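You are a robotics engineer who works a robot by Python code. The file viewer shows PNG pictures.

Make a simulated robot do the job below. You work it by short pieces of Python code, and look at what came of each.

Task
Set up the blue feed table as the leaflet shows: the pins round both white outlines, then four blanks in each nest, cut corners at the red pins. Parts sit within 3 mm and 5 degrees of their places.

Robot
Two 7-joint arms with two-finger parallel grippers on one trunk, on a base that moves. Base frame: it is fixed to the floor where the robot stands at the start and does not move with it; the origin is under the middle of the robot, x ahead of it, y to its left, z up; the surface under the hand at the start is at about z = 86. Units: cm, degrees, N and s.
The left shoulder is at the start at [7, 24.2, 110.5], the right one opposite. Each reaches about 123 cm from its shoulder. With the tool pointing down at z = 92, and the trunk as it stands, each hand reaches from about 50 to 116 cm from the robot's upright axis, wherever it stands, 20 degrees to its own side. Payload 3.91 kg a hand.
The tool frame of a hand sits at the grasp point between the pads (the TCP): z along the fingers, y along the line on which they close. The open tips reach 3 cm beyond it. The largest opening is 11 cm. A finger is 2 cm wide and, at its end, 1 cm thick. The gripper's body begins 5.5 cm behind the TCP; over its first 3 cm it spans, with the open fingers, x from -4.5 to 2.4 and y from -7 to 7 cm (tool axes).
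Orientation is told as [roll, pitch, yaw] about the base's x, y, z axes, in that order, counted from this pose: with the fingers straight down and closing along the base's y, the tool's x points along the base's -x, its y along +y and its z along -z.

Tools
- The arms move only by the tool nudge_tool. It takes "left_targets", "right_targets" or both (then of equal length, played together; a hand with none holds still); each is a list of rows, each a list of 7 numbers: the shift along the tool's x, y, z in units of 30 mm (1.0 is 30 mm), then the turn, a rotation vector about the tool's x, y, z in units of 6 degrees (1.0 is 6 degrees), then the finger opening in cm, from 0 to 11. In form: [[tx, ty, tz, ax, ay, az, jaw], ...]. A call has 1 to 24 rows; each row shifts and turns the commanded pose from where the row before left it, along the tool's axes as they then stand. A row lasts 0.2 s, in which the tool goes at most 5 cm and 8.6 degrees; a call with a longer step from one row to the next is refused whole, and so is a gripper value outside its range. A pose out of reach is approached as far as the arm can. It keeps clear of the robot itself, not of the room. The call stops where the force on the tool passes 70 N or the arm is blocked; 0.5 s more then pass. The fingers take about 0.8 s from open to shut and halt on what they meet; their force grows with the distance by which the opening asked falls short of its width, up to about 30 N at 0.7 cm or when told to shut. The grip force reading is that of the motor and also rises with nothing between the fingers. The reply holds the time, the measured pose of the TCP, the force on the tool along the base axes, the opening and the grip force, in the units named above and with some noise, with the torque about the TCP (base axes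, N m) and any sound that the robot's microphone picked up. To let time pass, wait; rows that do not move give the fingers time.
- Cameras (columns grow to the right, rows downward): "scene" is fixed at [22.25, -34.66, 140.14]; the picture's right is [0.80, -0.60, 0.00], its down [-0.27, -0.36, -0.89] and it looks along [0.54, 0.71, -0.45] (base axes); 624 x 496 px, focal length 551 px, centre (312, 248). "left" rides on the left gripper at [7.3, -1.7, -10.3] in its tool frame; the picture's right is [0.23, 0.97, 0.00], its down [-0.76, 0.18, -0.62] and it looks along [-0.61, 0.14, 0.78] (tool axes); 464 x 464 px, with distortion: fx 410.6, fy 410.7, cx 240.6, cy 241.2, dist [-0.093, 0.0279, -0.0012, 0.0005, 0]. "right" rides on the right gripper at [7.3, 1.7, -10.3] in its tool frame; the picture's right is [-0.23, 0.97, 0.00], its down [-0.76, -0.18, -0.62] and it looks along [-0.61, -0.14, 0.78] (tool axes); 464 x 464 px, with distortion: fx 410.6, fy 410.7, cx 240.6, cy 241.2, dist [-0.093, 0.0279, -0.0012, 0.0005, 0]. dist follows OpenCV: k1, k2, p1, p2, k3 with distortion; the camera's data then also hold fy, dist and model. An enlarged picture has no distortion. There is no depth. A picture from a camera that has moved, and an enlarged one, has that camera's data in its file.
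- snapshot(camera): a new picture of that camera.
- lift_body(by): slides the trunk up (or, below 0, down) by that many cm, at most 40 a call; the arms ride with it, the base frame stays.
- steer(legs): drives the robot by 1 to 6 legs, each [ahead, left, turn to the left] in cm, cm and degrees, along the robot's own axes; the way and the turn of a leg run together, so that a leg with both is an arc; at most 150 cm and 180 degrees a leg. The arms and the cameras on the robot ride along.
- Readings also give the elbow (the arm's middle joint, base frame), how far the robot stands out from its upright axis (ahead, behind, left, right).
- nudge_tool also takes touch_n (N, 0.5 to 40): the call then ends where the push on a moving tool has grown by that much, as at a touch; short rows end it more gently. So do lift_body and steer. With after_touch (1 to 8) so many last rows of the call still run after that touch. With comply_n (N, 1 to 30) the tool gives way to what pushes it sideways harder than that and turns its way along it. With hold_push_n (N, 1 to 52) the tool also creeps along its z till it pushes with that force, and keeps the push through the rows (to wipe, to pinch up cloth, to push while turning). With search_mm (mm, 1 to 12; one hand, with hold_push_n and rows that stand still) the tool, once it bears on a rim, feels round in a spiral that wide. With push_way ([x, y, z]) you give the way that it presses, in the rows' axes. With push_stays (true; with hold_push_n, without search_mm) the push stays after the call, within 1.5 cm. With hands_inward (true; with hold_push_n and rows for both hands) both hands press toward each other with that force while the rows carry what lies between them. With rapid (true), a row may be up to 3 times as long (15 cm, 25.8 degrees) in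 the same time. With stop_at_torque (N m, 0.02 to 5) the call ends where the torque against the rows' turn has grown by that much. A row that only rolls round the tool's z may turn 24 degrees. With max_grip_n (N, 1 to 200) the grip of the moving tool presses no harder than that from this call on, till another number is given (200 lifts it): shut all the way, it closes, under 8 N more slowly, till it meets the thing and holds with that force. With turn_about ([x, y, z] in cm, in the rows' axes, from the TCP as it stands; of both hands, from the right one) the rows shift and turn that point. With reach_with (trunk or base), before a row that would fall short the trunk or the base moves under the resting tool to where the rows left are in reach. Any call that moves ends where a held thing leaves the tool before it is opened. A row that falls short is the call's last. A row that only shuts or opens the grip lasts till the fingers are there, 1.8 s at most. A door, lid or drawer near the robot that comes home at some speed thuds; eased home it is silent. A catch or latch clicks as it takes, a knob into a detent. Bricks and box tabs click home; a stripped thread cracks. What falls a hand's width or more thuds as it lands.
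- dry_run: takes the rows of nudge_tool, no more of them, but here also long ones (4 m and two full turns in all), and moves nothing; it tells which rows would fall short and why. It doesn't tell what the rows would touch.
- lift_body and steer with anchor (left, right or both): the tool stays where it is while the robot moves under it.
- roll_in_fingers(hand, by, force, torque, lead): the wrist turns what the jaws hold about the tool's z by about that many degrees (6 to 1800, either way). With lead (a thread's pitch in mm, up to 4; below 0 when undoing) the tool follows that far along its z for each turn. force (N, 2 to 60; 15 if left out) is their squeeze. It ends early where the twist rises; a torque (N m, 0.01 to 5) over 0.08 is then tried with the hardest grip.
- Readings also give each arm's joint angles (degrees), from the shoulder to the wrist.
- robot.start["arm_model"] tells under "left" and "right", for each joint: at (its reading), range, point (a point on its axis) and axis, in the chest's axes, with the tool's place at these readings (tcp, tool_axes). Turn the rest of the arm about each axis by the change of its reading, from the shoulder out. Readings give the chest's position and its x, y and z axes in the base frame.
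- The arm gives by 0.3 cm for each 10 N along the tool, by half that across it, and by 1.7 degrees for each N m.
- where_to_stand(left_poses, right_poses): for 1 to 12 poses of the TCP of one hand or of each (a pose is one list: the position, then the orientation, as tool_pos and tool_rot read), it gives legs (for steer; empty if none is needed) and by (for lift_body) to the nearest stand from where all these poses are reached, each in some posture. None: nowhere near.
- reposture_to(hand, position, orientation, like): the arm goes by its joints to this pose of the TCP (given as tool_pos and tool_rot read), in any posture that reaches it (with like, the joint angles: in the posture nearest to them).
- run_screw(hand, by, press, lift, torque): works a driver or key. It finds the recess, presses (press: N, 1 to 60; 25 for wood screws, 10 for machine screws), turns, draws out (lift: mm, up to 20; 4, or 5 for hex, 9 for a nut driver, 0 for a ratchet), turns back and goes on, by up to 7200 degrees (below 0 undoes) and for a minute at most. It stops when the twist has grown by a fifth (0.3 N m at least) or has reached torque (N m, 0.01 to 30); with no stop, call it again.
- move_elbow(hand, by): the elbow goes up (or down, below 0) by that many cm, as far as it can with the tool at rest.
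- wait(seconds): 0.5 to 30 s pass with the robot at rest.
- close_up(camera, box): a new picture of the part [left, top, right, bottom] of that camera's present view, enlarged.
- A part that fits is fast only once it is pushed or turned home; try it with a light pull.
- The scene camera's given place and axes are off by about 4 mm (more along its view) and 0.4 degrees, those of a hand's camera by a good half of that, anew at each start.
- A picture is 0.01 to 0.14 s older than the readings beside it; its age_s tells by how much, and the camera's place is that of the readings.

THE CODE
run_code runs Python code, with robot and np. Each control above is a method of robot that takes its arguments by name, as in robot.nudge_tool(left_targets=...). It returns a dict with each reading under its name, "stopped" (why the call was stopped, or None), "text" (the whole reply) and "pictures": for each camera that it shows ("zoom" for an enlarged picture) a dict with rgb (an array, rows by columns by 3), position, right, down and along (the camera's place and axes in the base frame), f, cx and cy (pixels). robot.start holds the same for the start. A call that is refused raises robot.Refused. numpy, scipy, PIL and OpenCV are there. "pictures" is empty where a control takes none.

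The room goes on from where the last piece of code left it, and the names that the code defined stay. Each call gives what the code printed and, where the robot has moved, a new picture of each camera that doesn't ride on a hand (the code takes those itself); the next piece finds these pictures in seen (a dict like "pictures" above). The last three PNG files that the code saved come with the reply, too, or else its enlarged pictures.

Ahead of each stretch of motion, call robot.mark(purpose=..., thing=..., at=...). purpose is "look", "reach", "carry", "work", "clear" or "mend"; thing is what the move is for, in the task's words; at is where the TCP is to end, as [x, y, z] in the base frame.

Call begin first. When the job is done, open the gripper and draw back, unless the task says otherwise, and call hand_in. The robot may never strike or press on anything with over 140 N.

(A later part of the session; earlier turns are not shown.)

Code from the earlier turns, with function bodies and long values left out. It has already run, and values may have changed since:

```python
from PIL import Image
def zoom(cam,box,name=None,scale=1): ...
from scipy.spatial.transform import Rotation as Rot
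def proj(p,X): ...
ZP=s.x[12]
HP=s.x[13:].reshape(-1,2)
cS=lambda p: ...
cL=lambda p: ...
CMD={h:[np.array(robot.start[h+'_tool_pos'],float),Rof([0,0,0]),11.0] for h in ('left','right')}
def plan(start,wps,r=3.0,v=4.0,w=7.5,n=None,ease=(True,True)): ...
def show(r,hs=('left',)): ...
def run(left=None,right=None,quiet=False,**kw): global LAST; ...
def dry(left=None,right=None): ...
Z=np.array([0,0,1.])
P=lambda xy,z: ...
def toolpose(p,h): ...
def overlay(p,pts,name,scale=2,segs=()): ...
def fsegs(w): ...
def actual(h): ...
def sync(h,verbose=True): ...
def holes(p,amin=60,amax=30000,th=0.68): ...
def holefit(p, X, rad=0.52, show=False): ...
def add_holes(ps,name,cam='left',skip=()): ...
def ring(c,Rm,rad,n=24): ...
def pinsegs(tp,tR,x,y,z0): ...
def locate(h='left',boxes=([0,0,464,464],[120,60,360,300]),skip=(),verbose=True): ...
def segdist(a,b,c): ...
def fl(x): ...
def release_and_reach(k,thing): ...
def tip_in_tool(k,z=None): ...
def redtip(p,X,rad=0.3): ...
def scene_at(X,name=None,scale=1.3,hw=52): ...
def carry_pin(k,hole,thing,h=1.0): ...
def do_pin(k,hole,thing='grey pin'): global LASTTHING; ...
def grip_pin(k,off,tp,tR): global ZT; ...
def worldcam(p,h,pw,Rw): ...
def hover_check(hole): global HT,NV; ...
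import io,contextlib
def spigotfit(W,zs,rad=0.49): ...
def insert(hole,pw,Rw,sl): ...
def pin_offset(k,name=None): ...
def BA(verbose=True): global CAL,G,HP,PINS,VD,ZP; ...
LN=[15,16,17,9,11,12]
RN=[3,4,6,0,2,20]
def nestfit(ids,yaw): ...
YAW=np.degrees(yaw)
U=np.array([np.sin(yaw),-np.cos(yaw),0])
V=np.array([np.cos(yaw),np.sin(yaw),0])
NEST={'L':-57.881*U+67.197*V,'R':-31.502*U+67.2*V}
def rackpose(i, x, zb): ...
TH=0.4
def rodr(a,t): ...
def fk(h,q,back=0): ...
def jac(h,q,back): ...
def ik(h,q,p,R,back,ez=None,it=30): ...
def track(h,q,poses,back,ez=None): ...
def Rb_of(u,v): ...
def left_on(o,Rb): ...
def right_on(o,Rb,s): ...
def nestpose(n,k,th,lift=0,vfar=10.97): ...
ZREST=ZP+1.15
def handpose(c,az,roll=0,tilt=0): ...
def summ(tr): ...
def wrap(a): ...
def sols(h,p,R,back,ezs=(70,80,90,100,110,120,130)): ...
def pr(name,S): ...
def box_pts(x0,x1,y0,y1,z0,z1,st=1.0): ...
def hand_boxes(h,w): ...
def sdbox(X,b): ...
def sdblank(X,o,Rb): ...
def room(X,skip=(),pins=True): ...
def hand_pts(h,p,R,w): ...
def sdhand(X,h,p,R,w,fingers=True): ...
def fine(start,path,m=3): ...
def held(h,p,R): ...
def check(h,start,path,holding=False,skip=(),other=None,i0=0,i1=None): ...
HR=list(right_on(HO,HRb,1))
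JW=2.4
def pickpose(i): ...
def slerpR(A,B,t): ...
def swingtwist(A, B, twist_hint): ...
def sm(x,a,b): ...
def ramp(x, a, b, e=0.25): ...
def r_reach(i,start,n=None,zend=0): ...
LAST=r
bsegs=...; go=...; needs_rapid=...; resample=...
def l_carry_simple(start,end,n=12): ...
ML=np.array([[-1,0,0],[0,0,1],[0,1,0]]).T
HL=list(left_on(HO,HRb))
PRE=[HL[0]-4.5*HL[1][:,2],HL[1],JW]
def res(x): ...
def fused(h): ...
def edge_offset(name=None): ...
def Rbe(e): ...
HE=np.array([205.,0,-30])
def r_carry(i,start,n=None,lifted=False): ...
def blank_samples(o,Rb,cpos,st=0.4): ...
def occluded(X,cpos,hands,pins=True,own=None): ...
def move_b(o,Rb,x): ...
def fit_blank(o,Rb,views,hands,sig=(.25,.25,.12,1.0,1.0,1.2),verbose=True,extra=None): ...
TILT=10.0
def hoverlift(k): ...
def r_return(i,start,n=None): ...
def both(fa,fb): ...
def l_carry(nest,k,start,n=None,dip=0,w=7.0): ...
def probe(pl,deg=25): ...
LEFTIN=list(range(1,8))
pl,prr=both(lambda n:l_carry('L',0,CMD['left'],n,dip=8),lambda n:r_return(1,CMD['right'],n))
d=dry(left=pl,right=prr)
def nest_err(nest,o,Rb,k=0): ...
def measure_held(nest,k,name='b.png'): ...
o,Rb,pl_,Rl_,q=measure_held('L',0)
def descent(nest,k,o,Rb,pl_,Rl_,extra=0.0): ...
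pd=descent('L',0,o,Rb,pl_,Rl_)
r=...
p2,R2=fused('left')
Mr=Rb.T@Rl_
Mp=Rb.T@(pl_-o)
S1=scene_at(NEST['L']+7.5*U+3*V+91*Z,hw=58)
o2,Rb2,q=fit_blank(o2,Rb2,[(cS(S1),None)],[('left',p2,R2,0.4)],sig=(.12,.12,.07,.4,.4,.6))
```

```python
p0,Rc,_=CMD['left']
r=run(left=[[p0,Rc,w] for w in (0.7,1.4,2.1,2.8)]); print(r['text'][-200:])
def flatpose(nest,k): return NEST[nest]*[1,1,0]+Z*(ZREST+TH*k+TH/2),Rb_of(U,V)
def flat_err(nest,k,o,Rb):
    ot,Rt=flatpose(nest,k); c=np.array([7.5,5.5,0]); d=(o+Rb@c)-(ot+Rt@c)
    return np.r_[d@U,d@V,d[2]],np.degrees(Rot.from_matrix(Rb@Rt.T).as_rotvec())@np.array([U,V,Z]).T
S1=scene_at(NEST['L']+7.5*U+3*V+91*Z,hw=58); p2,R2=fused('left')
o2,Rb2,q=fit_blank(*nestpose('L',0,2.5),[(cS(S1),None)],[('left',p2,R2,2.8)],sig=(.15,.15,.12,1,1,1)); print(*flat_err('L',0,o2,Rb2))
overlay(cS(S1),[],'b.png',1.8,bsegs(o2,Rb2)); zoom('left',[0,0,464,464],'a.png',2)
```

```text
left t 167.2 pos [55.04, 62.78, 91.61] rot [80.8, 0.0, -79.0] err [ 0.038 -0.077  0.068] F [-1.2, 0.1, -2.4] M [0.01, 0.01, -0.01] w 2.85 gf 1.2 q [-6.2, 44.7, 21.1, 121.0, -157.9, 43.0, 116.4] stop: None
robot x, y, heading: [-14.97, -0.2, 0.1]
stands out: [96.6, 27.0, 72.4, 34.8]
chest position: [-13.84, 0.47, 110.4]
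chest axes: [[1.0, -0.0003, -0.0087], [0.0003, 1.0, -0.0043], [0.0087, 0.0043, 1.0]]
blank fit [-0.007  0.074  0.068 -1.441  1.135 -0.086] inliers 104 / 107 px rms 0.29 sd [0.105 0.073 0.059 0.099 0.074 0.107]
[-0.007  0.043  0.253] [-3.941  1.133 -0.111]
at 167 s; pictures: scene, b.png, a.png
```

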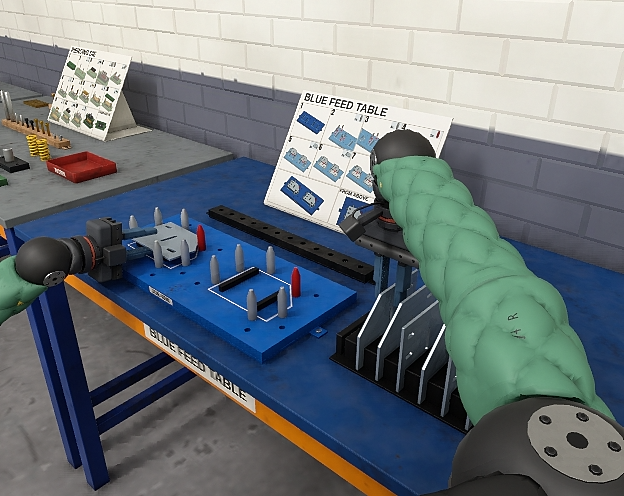

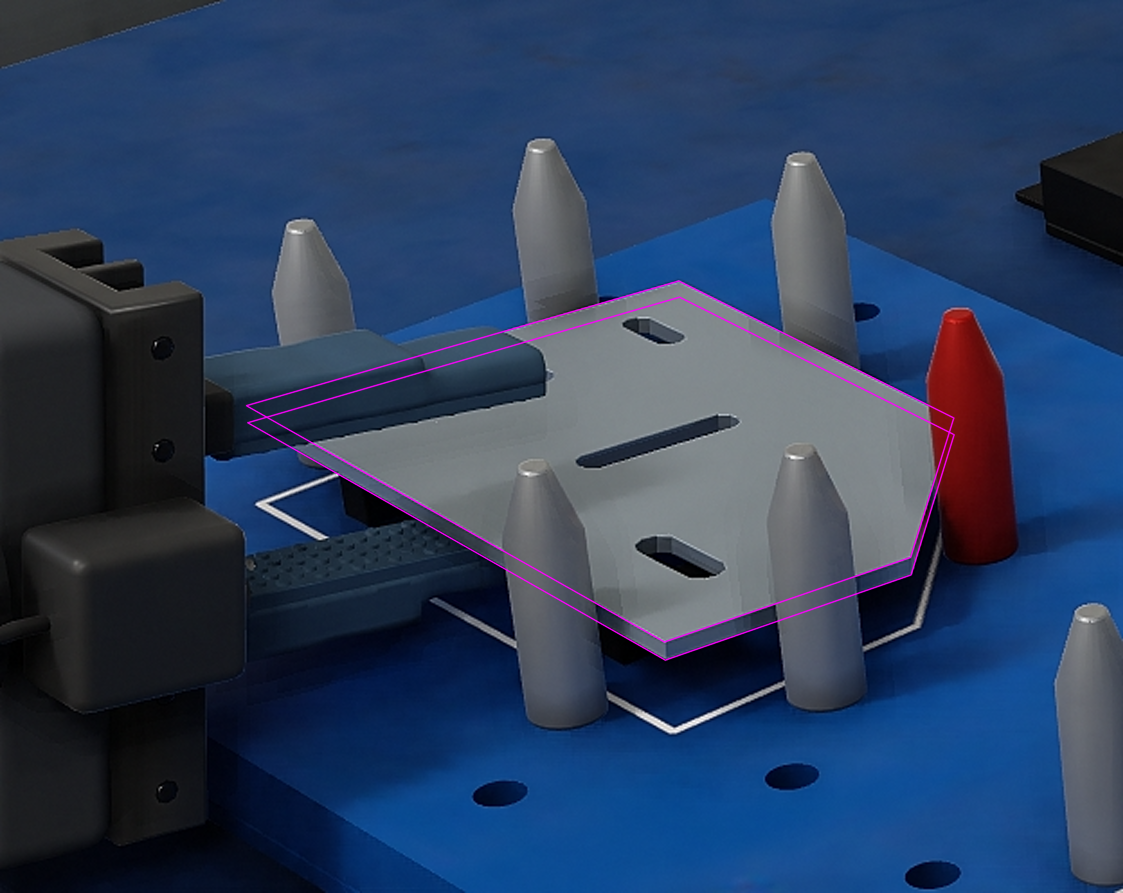

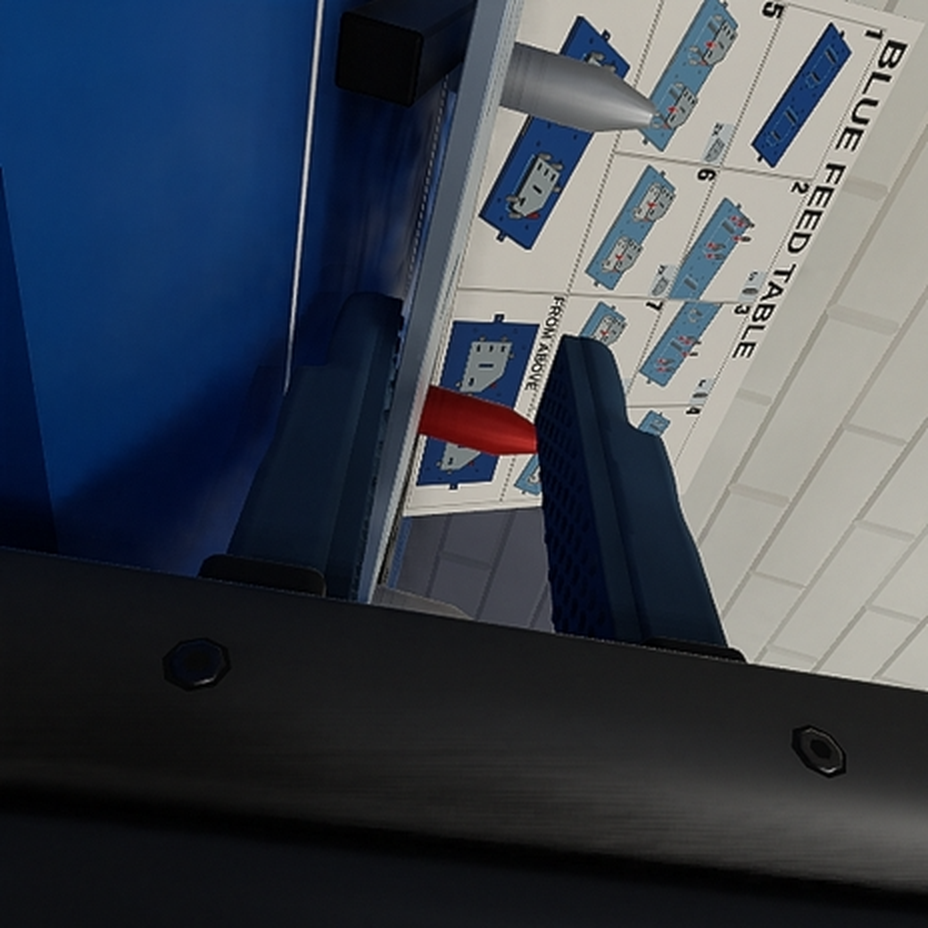

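```python
p0,Rc,w=CMD['left']; d=-2.6*U-2.6*V
robot.mark(purpose='clear',thing='blank',at=fl(p0+d))
r=run(left=[[p0+d*t-Z*0.1*min(1,2*t),Rc,w] for t in (0.1,0.3,0.5,0.7,0.88,1.0)]); print(r['text'][-120:])
def measure_flat(nest,k,name='b.png',hands=True):
    S1=scene_at(NEST[nest]+7.5*U+5*V+90.5*Z,hw=52 if nest=='L' else 62); p2,R2=fused('left')
    o,Rb,q=fit_blank(*flatpose(nest,k),[(cS(S1),None)],[('left',p2,R2,LAST['left_grip_width'])],sig=(.2,.2,.03,.3,.3,1.5),extra=(lambda X:X[:,2]>0) if k else None)
    e=flat_err(nest,k,o,Rb); print('flat',nest,k,*e)
    if name: overlay(cS(S1),[],name,1.6,[s_ for s_ in bsegs(o,Rb)[5:]])
    return e,q
e,q=measure_flat('L',0); zoom('left',[0,0,464,464],'a.png',1.5)
```

```text
left t 169.3 pos [52.06, 64.88, 91.48] rot [80.8, -0.1, -79.0] err [ 0.118 -0.015  0.038] F [0.7, 0.2, 0.3] M [-0.01, -0.01, 0.0] w 2.84 gf 0.1 q [-11.7, 45.1, 26.1, 122.3, -154.7, 41.1, 115.2] stop: None
st position: [-13.94, 0.48, 110.27]
chest axes: [[1.0, -0.0003, -0.0082], [0.0002, 1.0, -0.0043], [0.0082, 0.0043, 1.0]]
blank fit [-0.18  -0.025  0.009  0.094  0.004 -0.521] inliers 132 / 132 px rms 0.27 sd [0.052 0.034 0.029 0.074 0.055 0.086]
flat L 0 [-0.18  -0.028  0.009] [ 0.094  0.004 -0.521]
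at 169 s; pictures: scene, b.png, a.png
```

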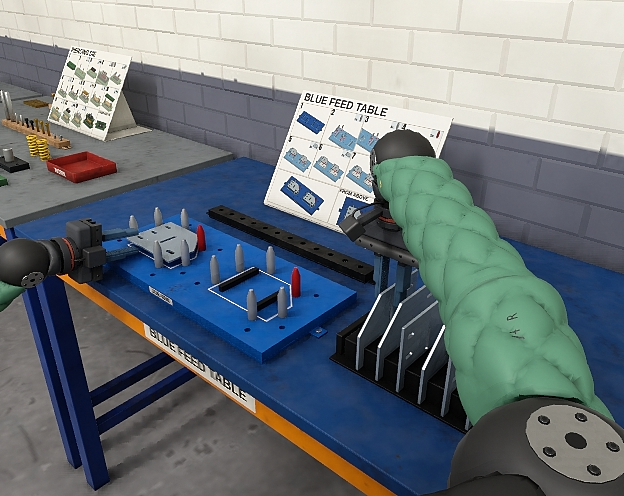

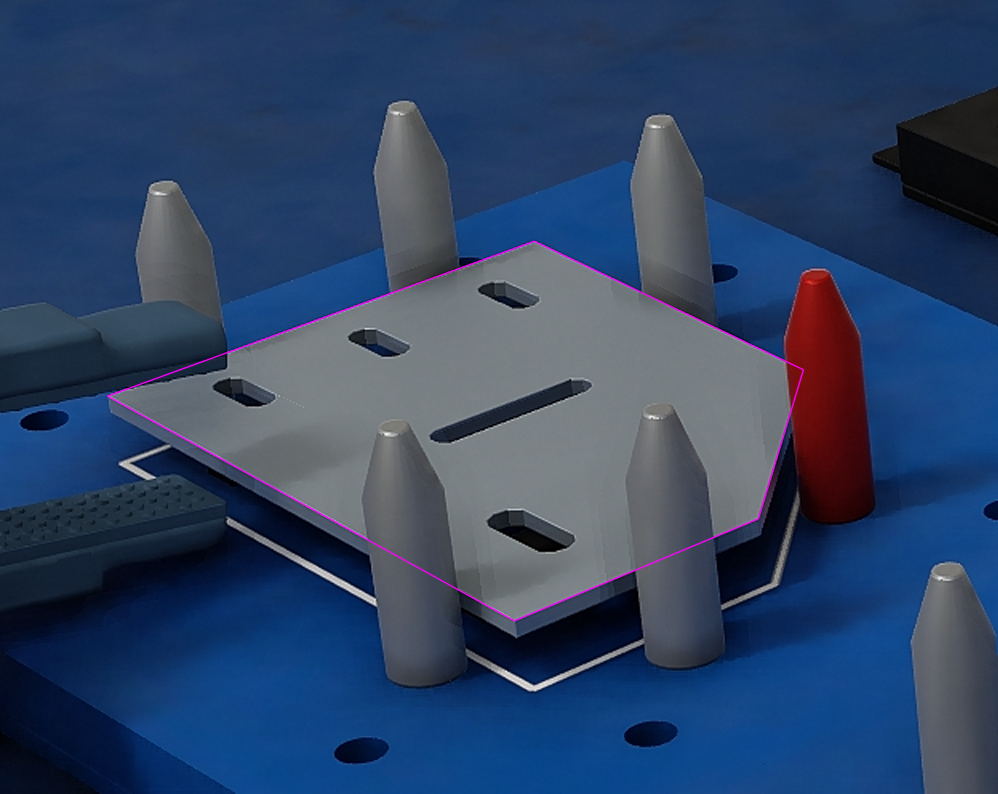

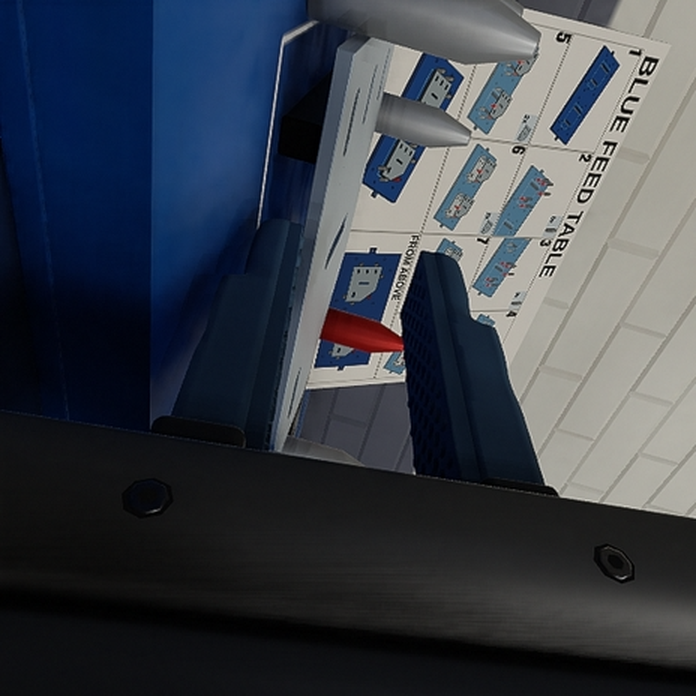

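```python
def grip_blank(i):
    y,sd,p,Rr=edge_offset('a.png'); pk=pickpose(i); pred=Rr.T@(pk[0]-p); print('predicted',pred)
    if sd>0.06 or abs(y-pred[1])>0.35: y=pred[1]; print('using prediction')
    if abs(y)>0.6: return False
    CMD['right']=[p,Rr,JW]; q=p+Rr@np.array([pred[0]*0.7,0.75*y+0.25*pred[1],0])
    robot.mark(purpose='reach',thing='blank',at=fl(q))
    r=run(right=[[q,pk[1],1.4],[q,pk[1],0.0]])
    return 0.3<r['right_grip_width']<0.5
def l_return(start,n=None,dip=0,w=7.0):
    p0,A,j0=start; p1=PRE[0]; e0=np.array([YAW+270,-TILT,0]); dR=Rbe(e0)@ML
    def fun(t):
        xy=p0+(p1-p0)*ramp(t,0.22,1)-V*1.8*sm(t,0,0.15)*(1-sm(t,0.4,0.95))
        z=p0[2]+(p1[2]-p0[2])*ramp(t,0.02,0.7,0.3)
        e=e0+(HE-e0)*np.array([ramp(t,0.2,0.95),ramp(t,0.2,0.95),ramp(t,0.45,0.95)]); e[1]-=dip*sm(t,0.2,0.55)*(1-sm(t,0.6,0.95))
        return [P(xy,z),Rbe(e)@ML@slerpR(dR.T@A,np.eye(3),sm(t,0.15,0.6)),j0+(JW-j0)*sm(t,0.3,0.8)]
    return resample(fun,w=w,n=n)
def to_handover_plan(i):
    for dip in (0,5,10,-5,15):
        pl,prr=both(lambda n:l_return(CMD['left'],n,dip),lambda n:r_carry(i,CMD['right'],n))
        d=dry(left=pl,right=prr)
        if d.startswith('every'): break
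        print(dip,d[:200])
    else: return None
    check('right',CMD['right'],prr,True,skip=(i,),other=(CMD['left'],pl),i0=4); check('left',CMD['left'],pl)
    print('dip',dip,'rapid',needs_rapid(left=pl,right=prr))
    return pl,prr
print(grip_blank(1)); pp=to_handover_plan(1)
```

```text
edge y -0.185 spread 0.0 z 0.30048615473049267
predicted [ 0.058 -0.135 -0.2  ]
right t 170.0 pos [75.75, 14.39, 97.94] rot [-0.2, 0.1, 11.2] err [-0.103 -0.045  0.232] F [0.9, -1.2, 0.1] M [-0.04, -0.06, 0.06] w 0.35 gf 30.6 q [93.1, 6.7, -86.4, 65.8, -89.2, 94.5, -132.0] stop: None
True
right 18 rows {'hand-blanks': (5.1, 17.7), 'blank-div': (4.7, 4.0), 'blank-blanks': (4.2, 4.0), 'blank-otherhand': (2.7, 17.7)}
left 18 rows {'hand-table': (1.1, 0.0), 'hand-plate': (0.3, 0.0), 'hand-pins': (4.7, 0.0)}
dip 0 rapid False
at 170 s; pictures: scene, a.png
```

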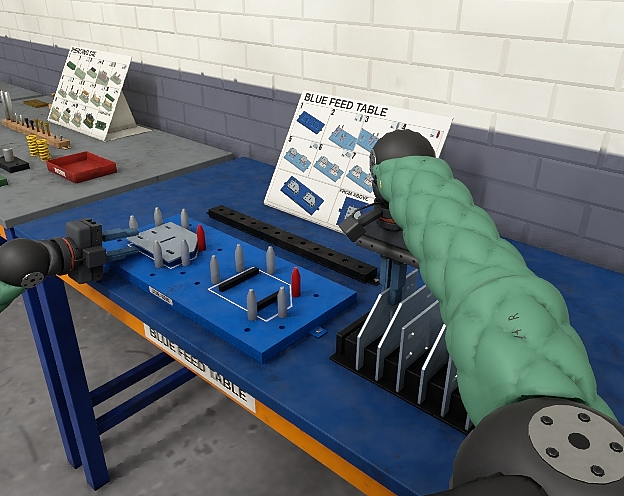

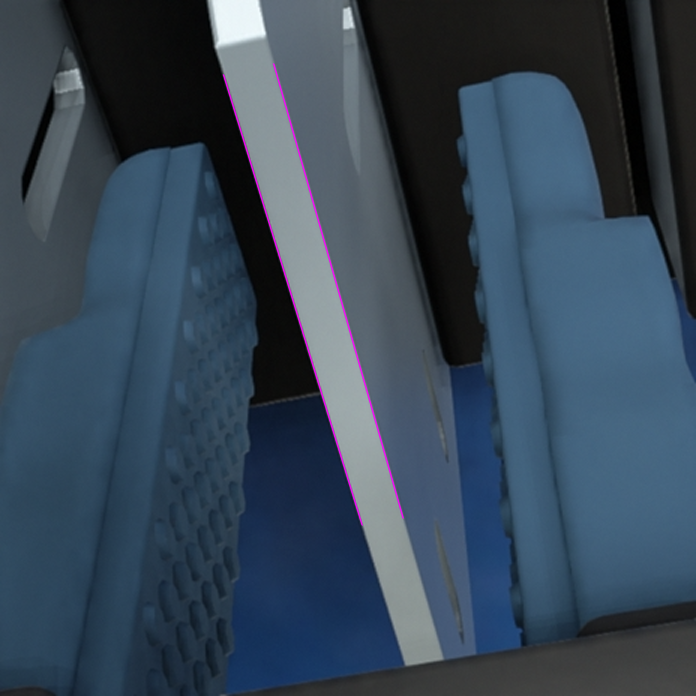

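```python
def to_handover(i,pp):
    robot.mark(purpose='carry',thing='blank',at=fl(HR[0]))
    r=go(left=pp[0],right=pp[1]); print(r['left_elbow'],r['right_elbow'])
    if i in LEFTIN: LEFTIN.remove(i)
    return not r['stopped'] and 0.3<r['right_grip_width']<0.5
def measure_handover(names=('a.png','b.png')):
    SH=scene_at(np.array([62,33,110.]),hw=100); LW=zoom('left',[60,20,400,360])
    pr_,Rr_=fused('right'); pl_,Rl_=fused('left'); ob=held('right',pr_,Rr_)
    o,Rb,q=fit_blank(*ob,[(cS(SH),None),(worldcam(LW,'left',pl_,Rl_),'left')],[('right',pr_,Rr_,0.4),('left',pl_,Rl_,2.4)])
    if names: overlay(cS(SH),[],names[1],1.4,bsegs(o,Rb)); overlay(worldcam(LW,'left',pl_,Rl_),[],names[0],1.5,bsegs(o,Rb))
    g_=left_on(o,Rb); d=Rl_.T@(g_[0]-pl_); a=np.degrees(Rot.from_matrix(Rl_.T@g_[1]).as_rotvec()); print('grip offset',d,a)
    ok=q>0.7 and np.linalg.norm(d-[0,0,4.5])<0.8 and np.linalg.norm(a)<2.5
    return ok,g_,pl_,Rl_
def take_over(g_,pl_,Rl_):
    robot.mark(purpose='reach',thing='blank',at=fl(g_[0]))
    CMD['left']=[pl_,Rl_,JW]; gp=[g_[0],slerpR(Rl_,g_[1],0.7)]
    r=run(left=plan(CMD['left'],[[*gp,1.8]],v=2.2)+[[*gp,0.0]]); show(r,('right',))
    return not r['stopped'] and 0.3<r['left_grip_width']<0.5 and r['left_finger_force']>25
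ok=to_handover(1,pp); print(ok)
ok,g_,pl_,Rl_=measure_handover(); print(ok)
```

```text
left t 174.1 pos [57.5, 42.9, 110.04] rot [89.9, -29.2, -154.8] err [ 0.149 -0.069  0.04 ] F [0.3, 0.2, -0.5] M [0.01, -0.01, 0.02] w 2.41 gf 0.1 q [23.4, 65.8, -6.1, 109.3, -40.4, 48.0, 62.5] stop: None
right t 174.1 pos [64.49, 27.61, 110.1] rot [89.2, 29.9, 24.4] err [-0.046  0.048  0.1  ] F [0.1, 0.0, -4.5] M [-0.28, -0.13, -0.02] w 0.35 gf 30.1 q [66.4, 4.8, -50.9, 76.7, -50.3, 63.6, -120.6] stop: None
[4.73, 73.52, 91.16] [42.55, -26.1, 91.14]
True
blank fit [ 0.011 -0.076  0.038  0.122 -0.09  -0.562] inliers 203 / 217 px rms 0.45 sd [0.082 0.049 0.005 0.049 0.048 0.615]
grip offset [ 0.079 -0.058  4.219] [-0.599 -1.245 -0.779]
True
at 174 s; pictures: scene, b.png, a.png
```

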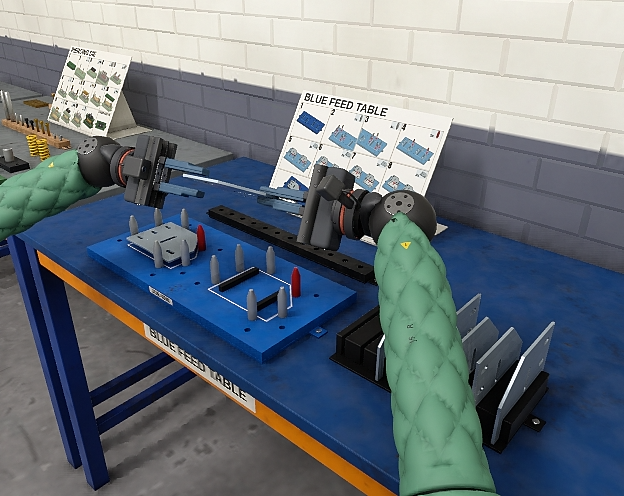

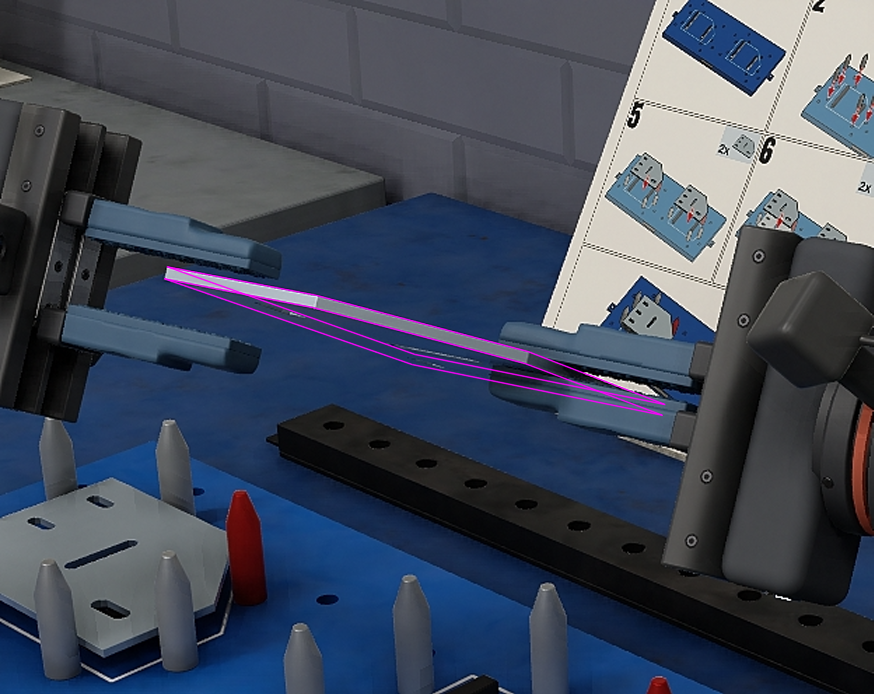

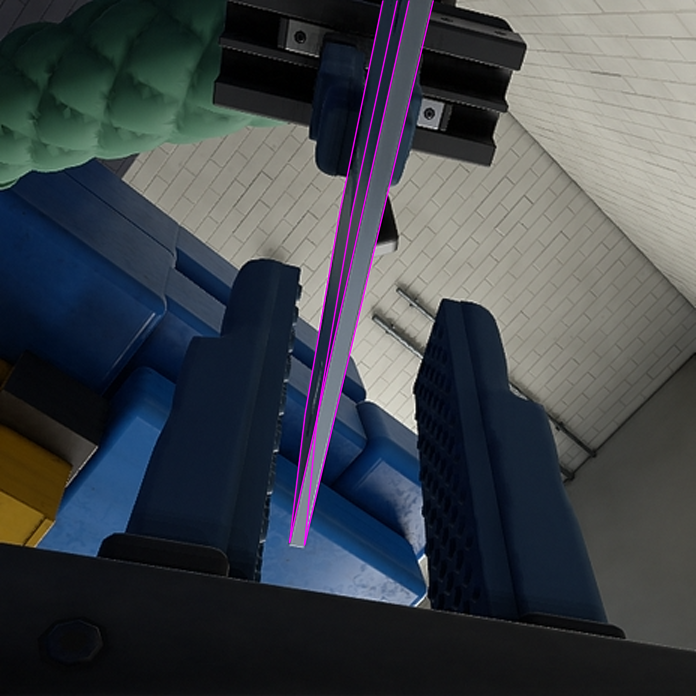

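```python
def to_nest_plan(nest,k,inext,dips=(8,4,0,12,16,20,-4,-8)):
    sr=[CMD['right'][0],CMD['right'][1],JW]; good=[]
    for dip in dips:
        if inext is not None: pl,prr=both(lambda n:l_carry(nest,k,CMD['left'],n,dip=dip),lambda n:r_return(inext,sr,n))
        else: pl,prr=l_carry(nest,k,CMD['left'],dip=dip),None
        core=[x for j,x in enumerate(pl) if j==0 or x is not pl[j-1]]
        low=[*left_on(*nestpose(nest,k,TILT,lift=-0.2)),0]; mid=[(low[0]+core[-1][0])/2,low[1],0]
        d1=dry(left=core+[mid,low,[low[0]-2.6*U-2.6*V,low[1],0]]); d2=dry(left=pl,right=prr)
        d3=dry(left=core+[mid,low]+probe([low],15))
        print(dip,len(pl),'|',d1[:110],'|',d2[:30],'|',d3[:90])
        if d1.startswith('every') and d2.startswith('every') and d3.startswith('every'): good.append((pl,prr)); break
    if not good: return None
    pl,prr=good[0]
    check('left',CMD['left'],pl,True,other=(sr,prr) if prr else None,i0=2)
    if prr: check('right',sr,prr,skip=(inext,))
    return pl,prr
ok=take_over(g_,pl_,Rl_); print(ok)
pp=to_nest_plan('R',0,2)
```

```text
left t 176.1 pos [59.25, 39.03, 109.85] rot [91.0, -29.9, -156.1] err [-0.012  0.028 -0.05 ] F [-0.4, 0.2, 0.0] M [0.02, -0.01, -0.01] w 0.36 gf 30.4 q [29.3, 62.9, -12.2, 109.4, -43.1, 46.1, 64.8] stop: None
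right t 176.1 pos [64.52, 27.59, 110.07] rot [89.4, 29.7, 24.4] err [-0.016  0.028  0.07 ] F [1.2, 0.2, -3.6] M [-0.27, -0.09, -0.1] w 0.35 gf 30.4 q [66.3, 4.8, -50.8, 76.7, -50.2, 63.5, -120.7] stop: None
True
8 18 | left hand would fall short: row 15, 16, 17, 18, 19, 20 (row 15: joint 5 at its end (1 is at the shoulder); sho | left hand would fall short: ro | left hand would fall short: row 15, 16, 17, 18, 19, 20, 21 (row 15: joint 5 at its end (1 
4 18 | every row is in reach | every row is in reach | every row is in reach
left 18 rows {'hand-plate': (4.1, 17.7), 'hand-pins': (4.4, 17.7), 'blank-pins': (1.0, 17.7), 'blank-otherhand': (3.9, 2.0)}
right 18 rows {'hand-div': (4.9, 17.7), 'hand-blanks': (0.7, 17.3)}
at 176 s; pictures: scene
```

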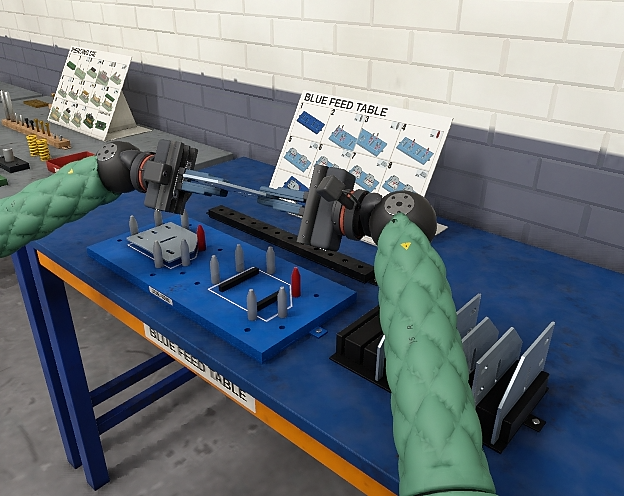

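```python
def scan(nest,k,inext,dips):
    sr=[CMD['right'][0],CMD['right'][1],JW]; out={}
    for dip in dips:
        if inext is not None: pl,prr=both(lambda n:l_carry(nest,k,CMD['left'],n,dip=dip),lambda n:r_return(inext,sr,n))
        else: pl,prr=l_carry(nest,k,CMD['left'],dip=dip),None
        core=[x for j,x in enumerate(pl) if j==0 or x is not pl[j-1]]
        low=[*left_on(*nestpose(nest,k,TILT,lift=-0.2)),0]; mid=[(low[0]+core[-1][0])/2,low[1],0]
        ds=[dry(left=core+[mid,low,[low[0]-2.6*U-2.6*V,low[1],0]]),dry(left=core+[mid,low]+probe([low],30)),dry(left=core+[mid,low]+probe([low],-30))]
        out[dip]=([d.startswith('every') for d in ds],pl,prr)
    print({d:''.join('ny'[x] for x in v[0]) for d,v in out.items()})
    return out
sc=scan('R',0,2,range(-20,13,2))
```

```text
{-20: 'yyy', -18: 'yyy', -16: 'yyy', -14: 'yyy', -12: 'yyy', -10: 'yyy', -8: 'yyy', -6: 'yyy', -4: 'yyy', -2: 'yyy', 0: 'yyy', 2: 'yyy', 4: 'yyy', 6: 'nnn', 8: 'nnn', 10: 'nnn', 12: 'nnn'}
at 176 s; pictures: scene
```

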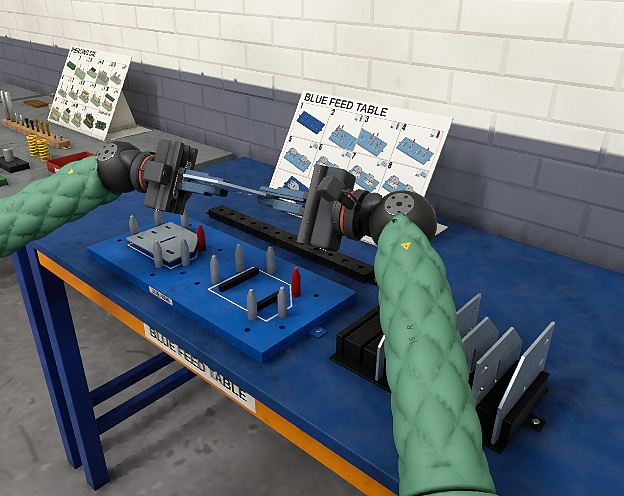

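```python
def to_nest(nest,k,pl,prr):
    robot.mark(purpose='clear',thing='blank',at=fl(CMD['right'][0]))
    r=run(right=[[CMD['right'][0],CMD['right'][1],JW]],quiet=True)
    if not(r['right_grip_width']>2 and 0.3<r['left_grip_width']<0.5): print(r['text']); return False
    robot.mark(purpose='carry',thing='blank',at=fl(left_on(*nestpose(nest,k,TILT))[0]))
    r=go(left=pl,right=prr); print(r['left_elbow'],r['right_elbow'])
    return not r['stopped'] and np.linalg.norm(np.array(r['left_tool_pos'])-CMD['left'][0])<0.6
_,pl,prr=sc[-6]; check('left',CMD['left'],pl,True,other=([CMD['right'][0],CMD['right'][1],JW],prr),i0=2); print(dry(left=pl,right=prr))
ok=to_nest('R',0,pl,prr); print(ok)
o,Rb,pl_,Rl_,q=measure_held('R',0)
```

```text
left 18 rows {'hand-plate': (4.1, 17.7), 'hand-pins': (4.4, 17.7), 'blank-pins': (1.0, 17.7), 'blank-otherhand': (3.8, 2.0)}
every row is in reach
left t 183.5 pos [60.22, 36.91, 96.59] rot [79.5, -0.1, -79.0] err [-0.011 -0.046 -0.175] F [0.2, 0.0, 0.5] M [-0.07, 0.28, -0.01] w 0.36 gf 30.3 q [43.8, 66.2, -49.6, 130.6, -1.2, -70.2, -12.9] stop: None
right t 183.5 pos [76.39, 10.74, 98.1] rot [-0.1, -0.3, 11.3] err [-0.159 -0.211  0.192] F [0.2, 0.3, -0.6] M [0.02, -0.02, -0.01] w 2.37 gf 0.1 q [93.1, 10.0, -86.2, 68.1, -89.4, 94.6, -133.1] stop: None
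[10.74, 72.49, 94.7] [46.15, -30.0, 113.76]
True
blank fit [-0.002  0.134  0.057 -0.168 -0.047  0.572] inliers 126 / 127 px rms 0.35 sd [0.096 0.105 0.053 0.079 0.065 0.131]
off nest (u,v,z),(rot) [0.098 0.041 5.082] [-0.662 -0.003  0.278]
at 184 s; pictures: scene, b.png
```

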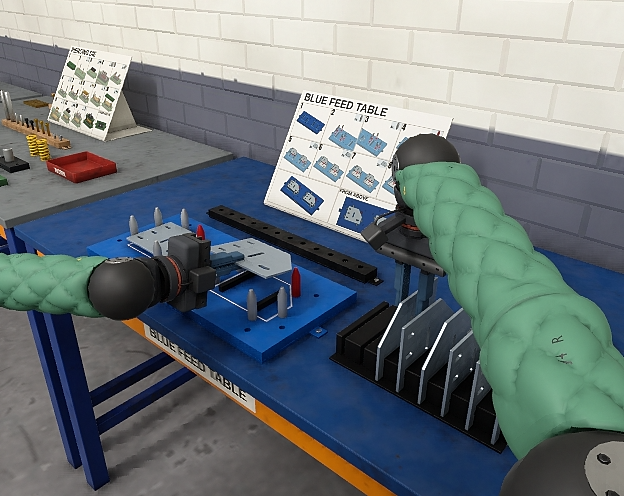

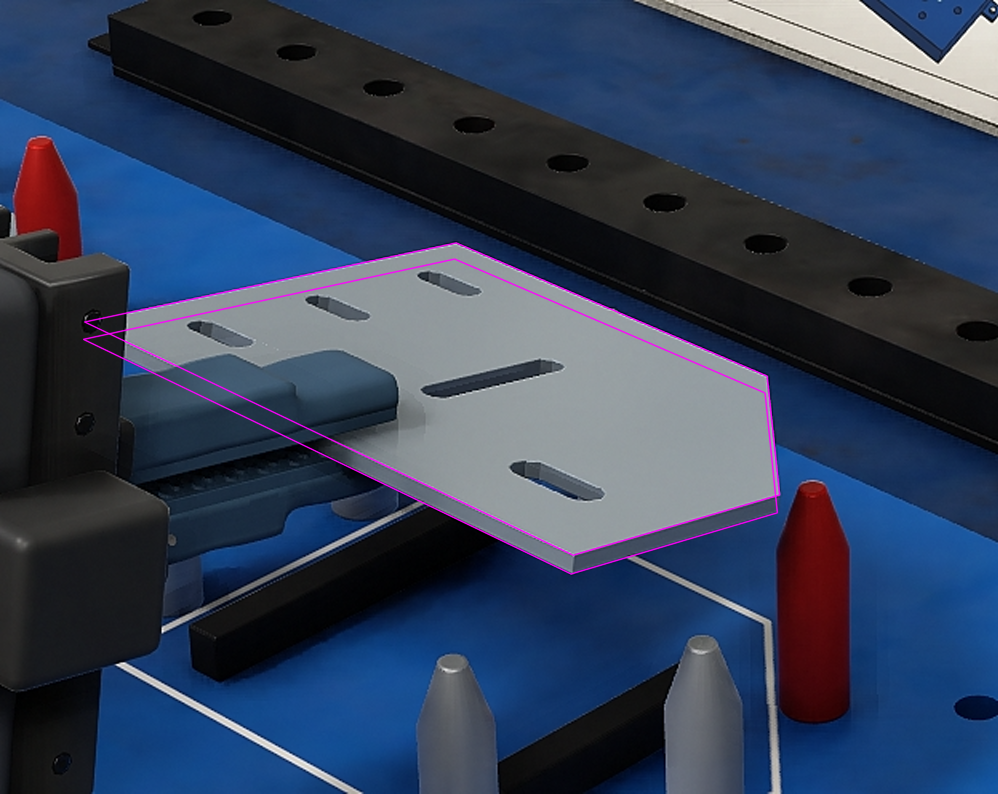

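```python
def lower(nest,k,o,Rb,pl_,Rl_):
    CMD['left']=[pl_,Rl_,0]; pd=descent(nest,k,o,Rb,pl_,Rl_); d=dry(left=pd)
    if not d.startswith('every'): print(d); return False
    with contextlib.redirect_stdout(io.StringIO()):
        r=run(left=pd,touch_n=5,quiet=True)
    show(r); p2,R2=fused('left'); gap=p2[2]-pd[-1][0][2]; print('gap',gap)
    if r['stopped'] and gap<0.35: CMD['left']=[P(pd[-1][0],p2[2]),pd[-1][1],0]
    return gap<0.35
def set_free(nest,k,du=2.4,dv=2.6):
    p0,Rc,_=CMD['left']; W=2.8 if k==0 else 1.25
    robot.mark(purpose='clear',thing='blank',at=fl(p0-du*U-dv*V))
    ws=(0.7,1.4,2.1,2.8) if k==0 else (0.7,W)
    d=-du*U-dv*V; dz=0.1 if k==0 else 0.0
    r=run(left=[[p0,Rc,w] for w in ws]+[[p0+d*t-Z*dz*min(1,2*t),Rc,W] for t in (0.1,0.3,0.5,0.7,0.88,1.0)])
    print([l for l in r['text'].split('\n') if 'sound' in l or 'heard' in l or 'thud' in l])
    return not r['stopped']
ok=lower('R',0,o,Rb,pl_,Rl_)
if ok: ok=set_free('R',0); e,q=measure_flat('R',0)
```

```text
left t 186.3 pos [60.16, 37.04, 91.57] rot [80.2, -0.1, -79.0] err [0.084 0.05  0.077] F [0.2, -1.2, -0.3] M [0.05, 0.05, 0.02] w 0.36 gf 29.6 q [39.2, 65.5, -50.8, 128.9, -8.0, -67.9, -9.3] stop: None
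gap 0.035600527497109624
left t 188.6 pos [57.09, 38.82, 91.42] rot [80.5, -0.1, -79.0] err [ 0.035 -0.013  0.027] F [0.0, 0.3, -0.8] M [-0.02, 0.01, 0.0] w 2.83 gf 0.0 q [37.0, 70.1, -50.9, 131.9, -9.4, -67.2, -5.6] stop: None
[]
blank fit [-0.176 -0.067  0.005  0.12   0.02  -0.188] inliers 125 / 125 px rms 0.23 sd [0.035 0.033 0.029 0.076 0.064 0.088]
flat R 0 [-0.176 -0.068  0.005] [ 0.12   0.02  -0.188]
at 189 s; pictures: scene, b.png
```

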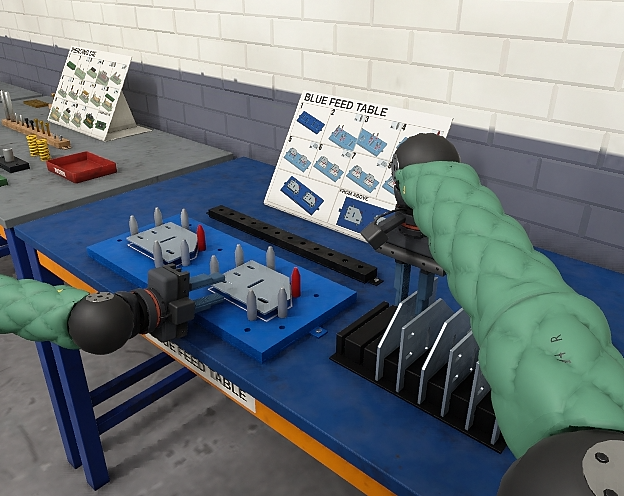

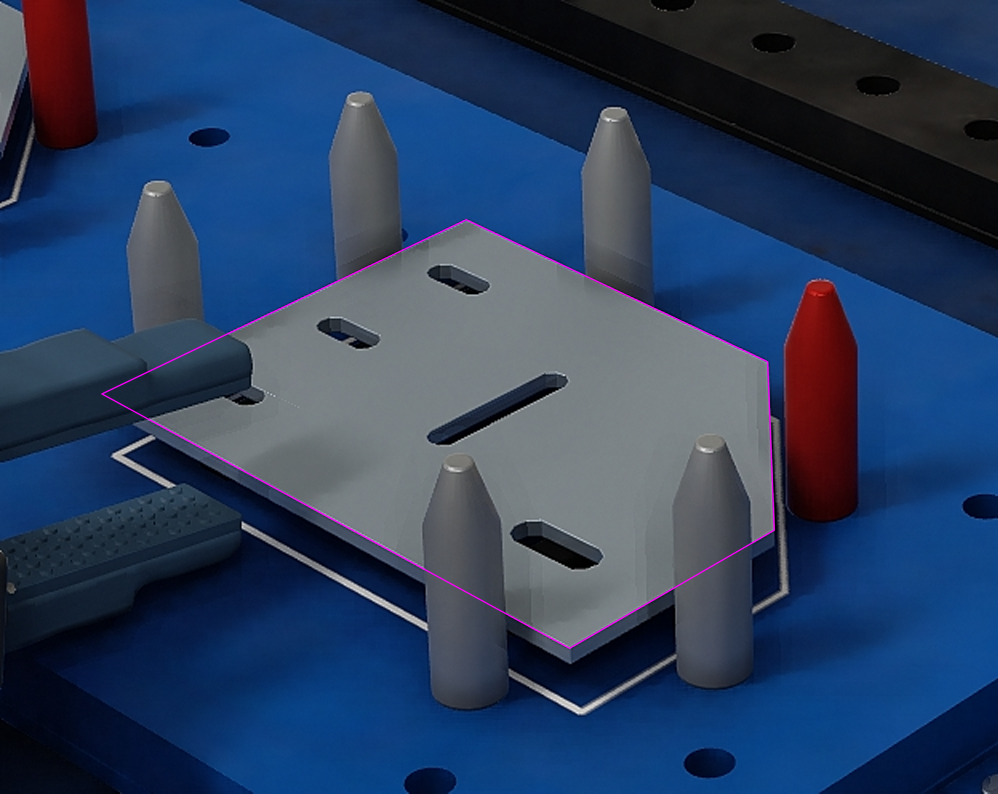

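```python
ZREST=ZP+1.2
def pin_check(name=None):
    ims=[];out={}
    for n,ids in (('L',LN),('R',RN)):
        SW=cS(scene_at(NEST[n]+7.5*U+5.5*V+91.5*Z,hw=55 if n=='L' else 58))
        for k in ids:
            X=P(HP[k],ZP+5.5); uv=proj(SW,X); im=overlay(SW,[],None,4,ring(X,np.eye(3),0.3)); x,y=(uv*4).astype(int)
            c=im[max(y-60,0):y+100,max(x-80,0):x+80]; t=np.zeros((160,160,3),np.uint8); t[:c.shape[0],:c.shape[1]]=c; ims.append(t)
    Image.fromarray(np.vstack([np.hstack(ims[:6]),np.hstack(ims[6:])])).save(name or 'c.png')
pin_check(); e,q=measure_flat('R',0,None); e,q=measure_flat('L',0,None)
print(grip_blank(2)); pp=to_handover_plan(2)
```

```text
blank fit [-0.123 -0.116 -0.001  0.079 -0.003 -0.217] inliers 124 / 124 px rms 0.24 sd [0.035 0.032 0.028 0.076 0.064 0.089]
flat R 0 [-0.123 -0.118 -0.001] [ 0.079 -0.003 -0.217]
blank fit [-0.103 -0.076  0.003  0.064 -0.008 -0.533] inliers 141 / 141 px rms 0.29 sd [0.049 0.032 0.028 0.067 0.05  0.086]
flat L 0 [-0.103 -0.079  0.003] [ 0.064 -0.008 -0.533]
edge y 0.025000000000000022 spread 0.01 z 0.6323992999238328
predicted [-0.163  0.186  0.133]
right t 189.3 pos [76.54, 10.97, 98.16] rot [-0.1, -0.2, 11.3] err [0.016 0.147 0.119] F [-0.2, 0.5, 0.7] M [0.0, -0.02, -0.05] w 0.37 gf 30.0 q [93.0, 9.7, -86.2, 67.5, -89.4, 94.7, -133.4] stop: None
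True
right 17 rows {'hand-blanks': (5.1, 16.7), 'blank-div': (5.7, 4.0), 'blank-blanks': (5.2, 4.0), 'blank-otherhand': (2.7, 16.7)}
left 17 rows {'hand-table': (1.1, 0.0), 'hand-plate': (0.3, 0.0), 'hand-pins': (4.9, 0.0)}
dip 0 rapid False
at 189 s; pictures: scene, c.png, a.png
```

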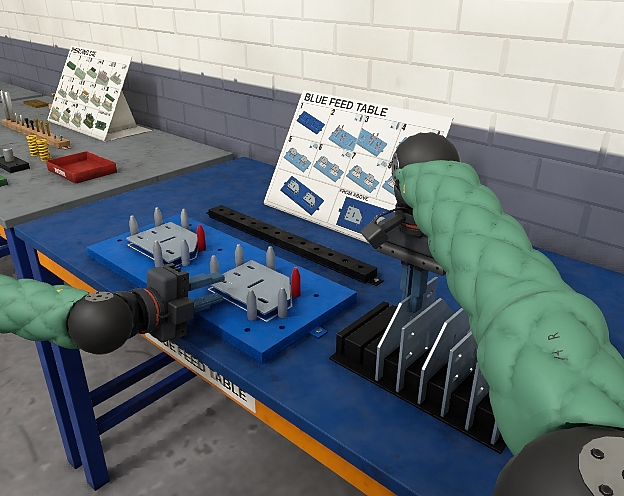

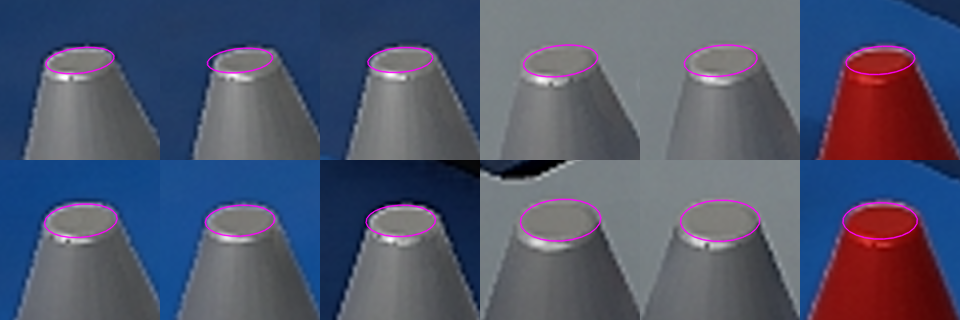

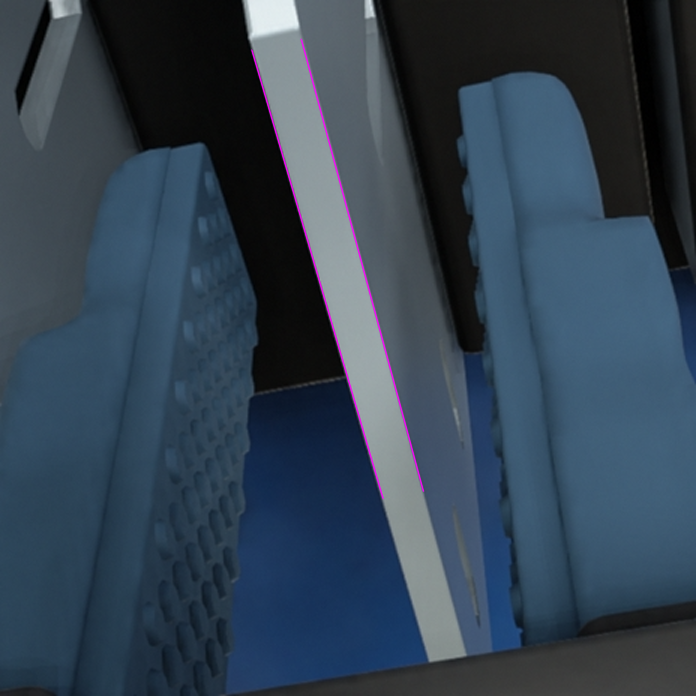

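```python
def choose(flags,prefer):
    ks=sorted(flags); best=None
    for d in ks:
        if not flags[d]: continue
        m=min([abs(d-e) for e in ks if not flags[e]]+[99]); key=(min(m,8),-abs(d-prefer))
        if best is None or key>best[0]: best=(key,d)
    return None if best is None else best[1]
def to_handover_plan(i):
    out={}
    for dip in range(-20,21,4):
        pl,prr=both(lambda n:l_return(CMD['left'],n,dip),lambda n:r_carry(i,CMD['right'],n))
        core=[x for j,x in enumerate(pl) if j==0 or x is not pl[j-1]]; g=[HL[0],HL[1],2]
        ds=[dry(left=core+[g]+[[g[0],g[1]@rodr([0,0,1],np.radians(a)),2]]) for a in (-40,40)] if len(core)<=22 else [dry(left=core)]
        out[dip]=([d.startswith('every') for d in ds],pl,prr)
    print({d:''.join('ny'[x] for x in v[0]) for d,v in out.items()})
    dip=choose({d:all(v[0]) for d,v in out.items()},-4)
    if dip is None: return None
    _,pl,prr=out[dip]; d=dry(left=pl,right=prr); print('dip',dip,d,'rapid',needs_rapid(left=pl,right=prr))
    check('right',CMD['right'],prr,True,skip=(i,),other=(CMD['left'],pl),i0=4); check('left',CMD['left'],pl)
    return (pl,prr) if d.startswith('every') else None
def to_nest_plan(nest,k,inext):
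    sc=scan(nest,k,inext,range(-20,21,4)); dip=choose({d:all(v[0]) for d,v in sc.items()},-4)
    if dip is None: dip=choose({d:v[0][0] for d,v in sc.items()},-4)
    if dip is None: return None
    _,pl,prr=sc[dip]; sr=[CMD['right'][0],CMD['right'][1],JW]; d=dry(left=pl,right=prr); print('dip',dip,d)
    check('left',CMD['left'],pl,True,other=(sr,prr) if prr else None,i0=2)
    if prr: check('right',sr,prr,skip=(inext,))
    return (pl,prr) if d.startswith('every') else None
pp=to_handover_plan(2)
if pp:
    ok=to_handover(2,pp); print(ok)
    ok,g_,pl_,Rl_=measure_handover(); print(ok)
```

```text
{-20: 'nn', -16: 'nn', -12: 'yy', -8: 'yy', -4: 'yy', 0: 'yy', 4: 'yy', 8: 'yy', 12: 'yy', 16: 'yy', 20: 'yy'}
dip -4 every row is in reach rapid False
right 17 rows {'hand-blanks': (5.1, 16.7), 'blank-div': (5.7, 4.0), 'blank-blanks': (5.2, 4.0), 'blank-otherhand': (2.7, 16.7)}
left 17 rows {'hand-table': (1.1, 0.0), 'hand-plate': (0.3, 0.0), 'hand-pins': (4.9, 0.0)}
left t 194.2 pos [57.27, 43.0, 109.99] rot [90.4, -29.8, -154.7] err [-0.081  0.031 -0.01 ] F [-0.6, 0.3, 0.7] M [0.01, 0.01, 0.03] w 2.47 gf 0.0 q [101.6, 84.0, -102.1, 109.4, 2.4, 39.2, 27.5] stop: None
right t 194.2 pos [64.53, 27.66, 109.97] rot [89.9, 30.0, 24.8] err [-0.006  0.098 -0.03 ] F [0.0, -0.3, -4.3] M [-0.27, -0.12, 0.0] w 0.37 gf 30.4 q [66.7, 4.9, -51.7, 76.2, -48.8, 63.1, -121.5] stop: None
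[1.33, 77.44, 111.69] [42.85, -26.4, 91.02]
True
blank fit [ 0.63   0.136  0.073  0.172 -0.129 -0.51 ] inliers 201 / 214 px rms 0.44 sd [0.079 0.046 0.005 0.05  0.05  0.586]
grip offset [-0.297 -0.064  4.665] [ 0.275 -0.935 -0.363]
True
at 194 s; pictures: scene, b.png, a.png
```

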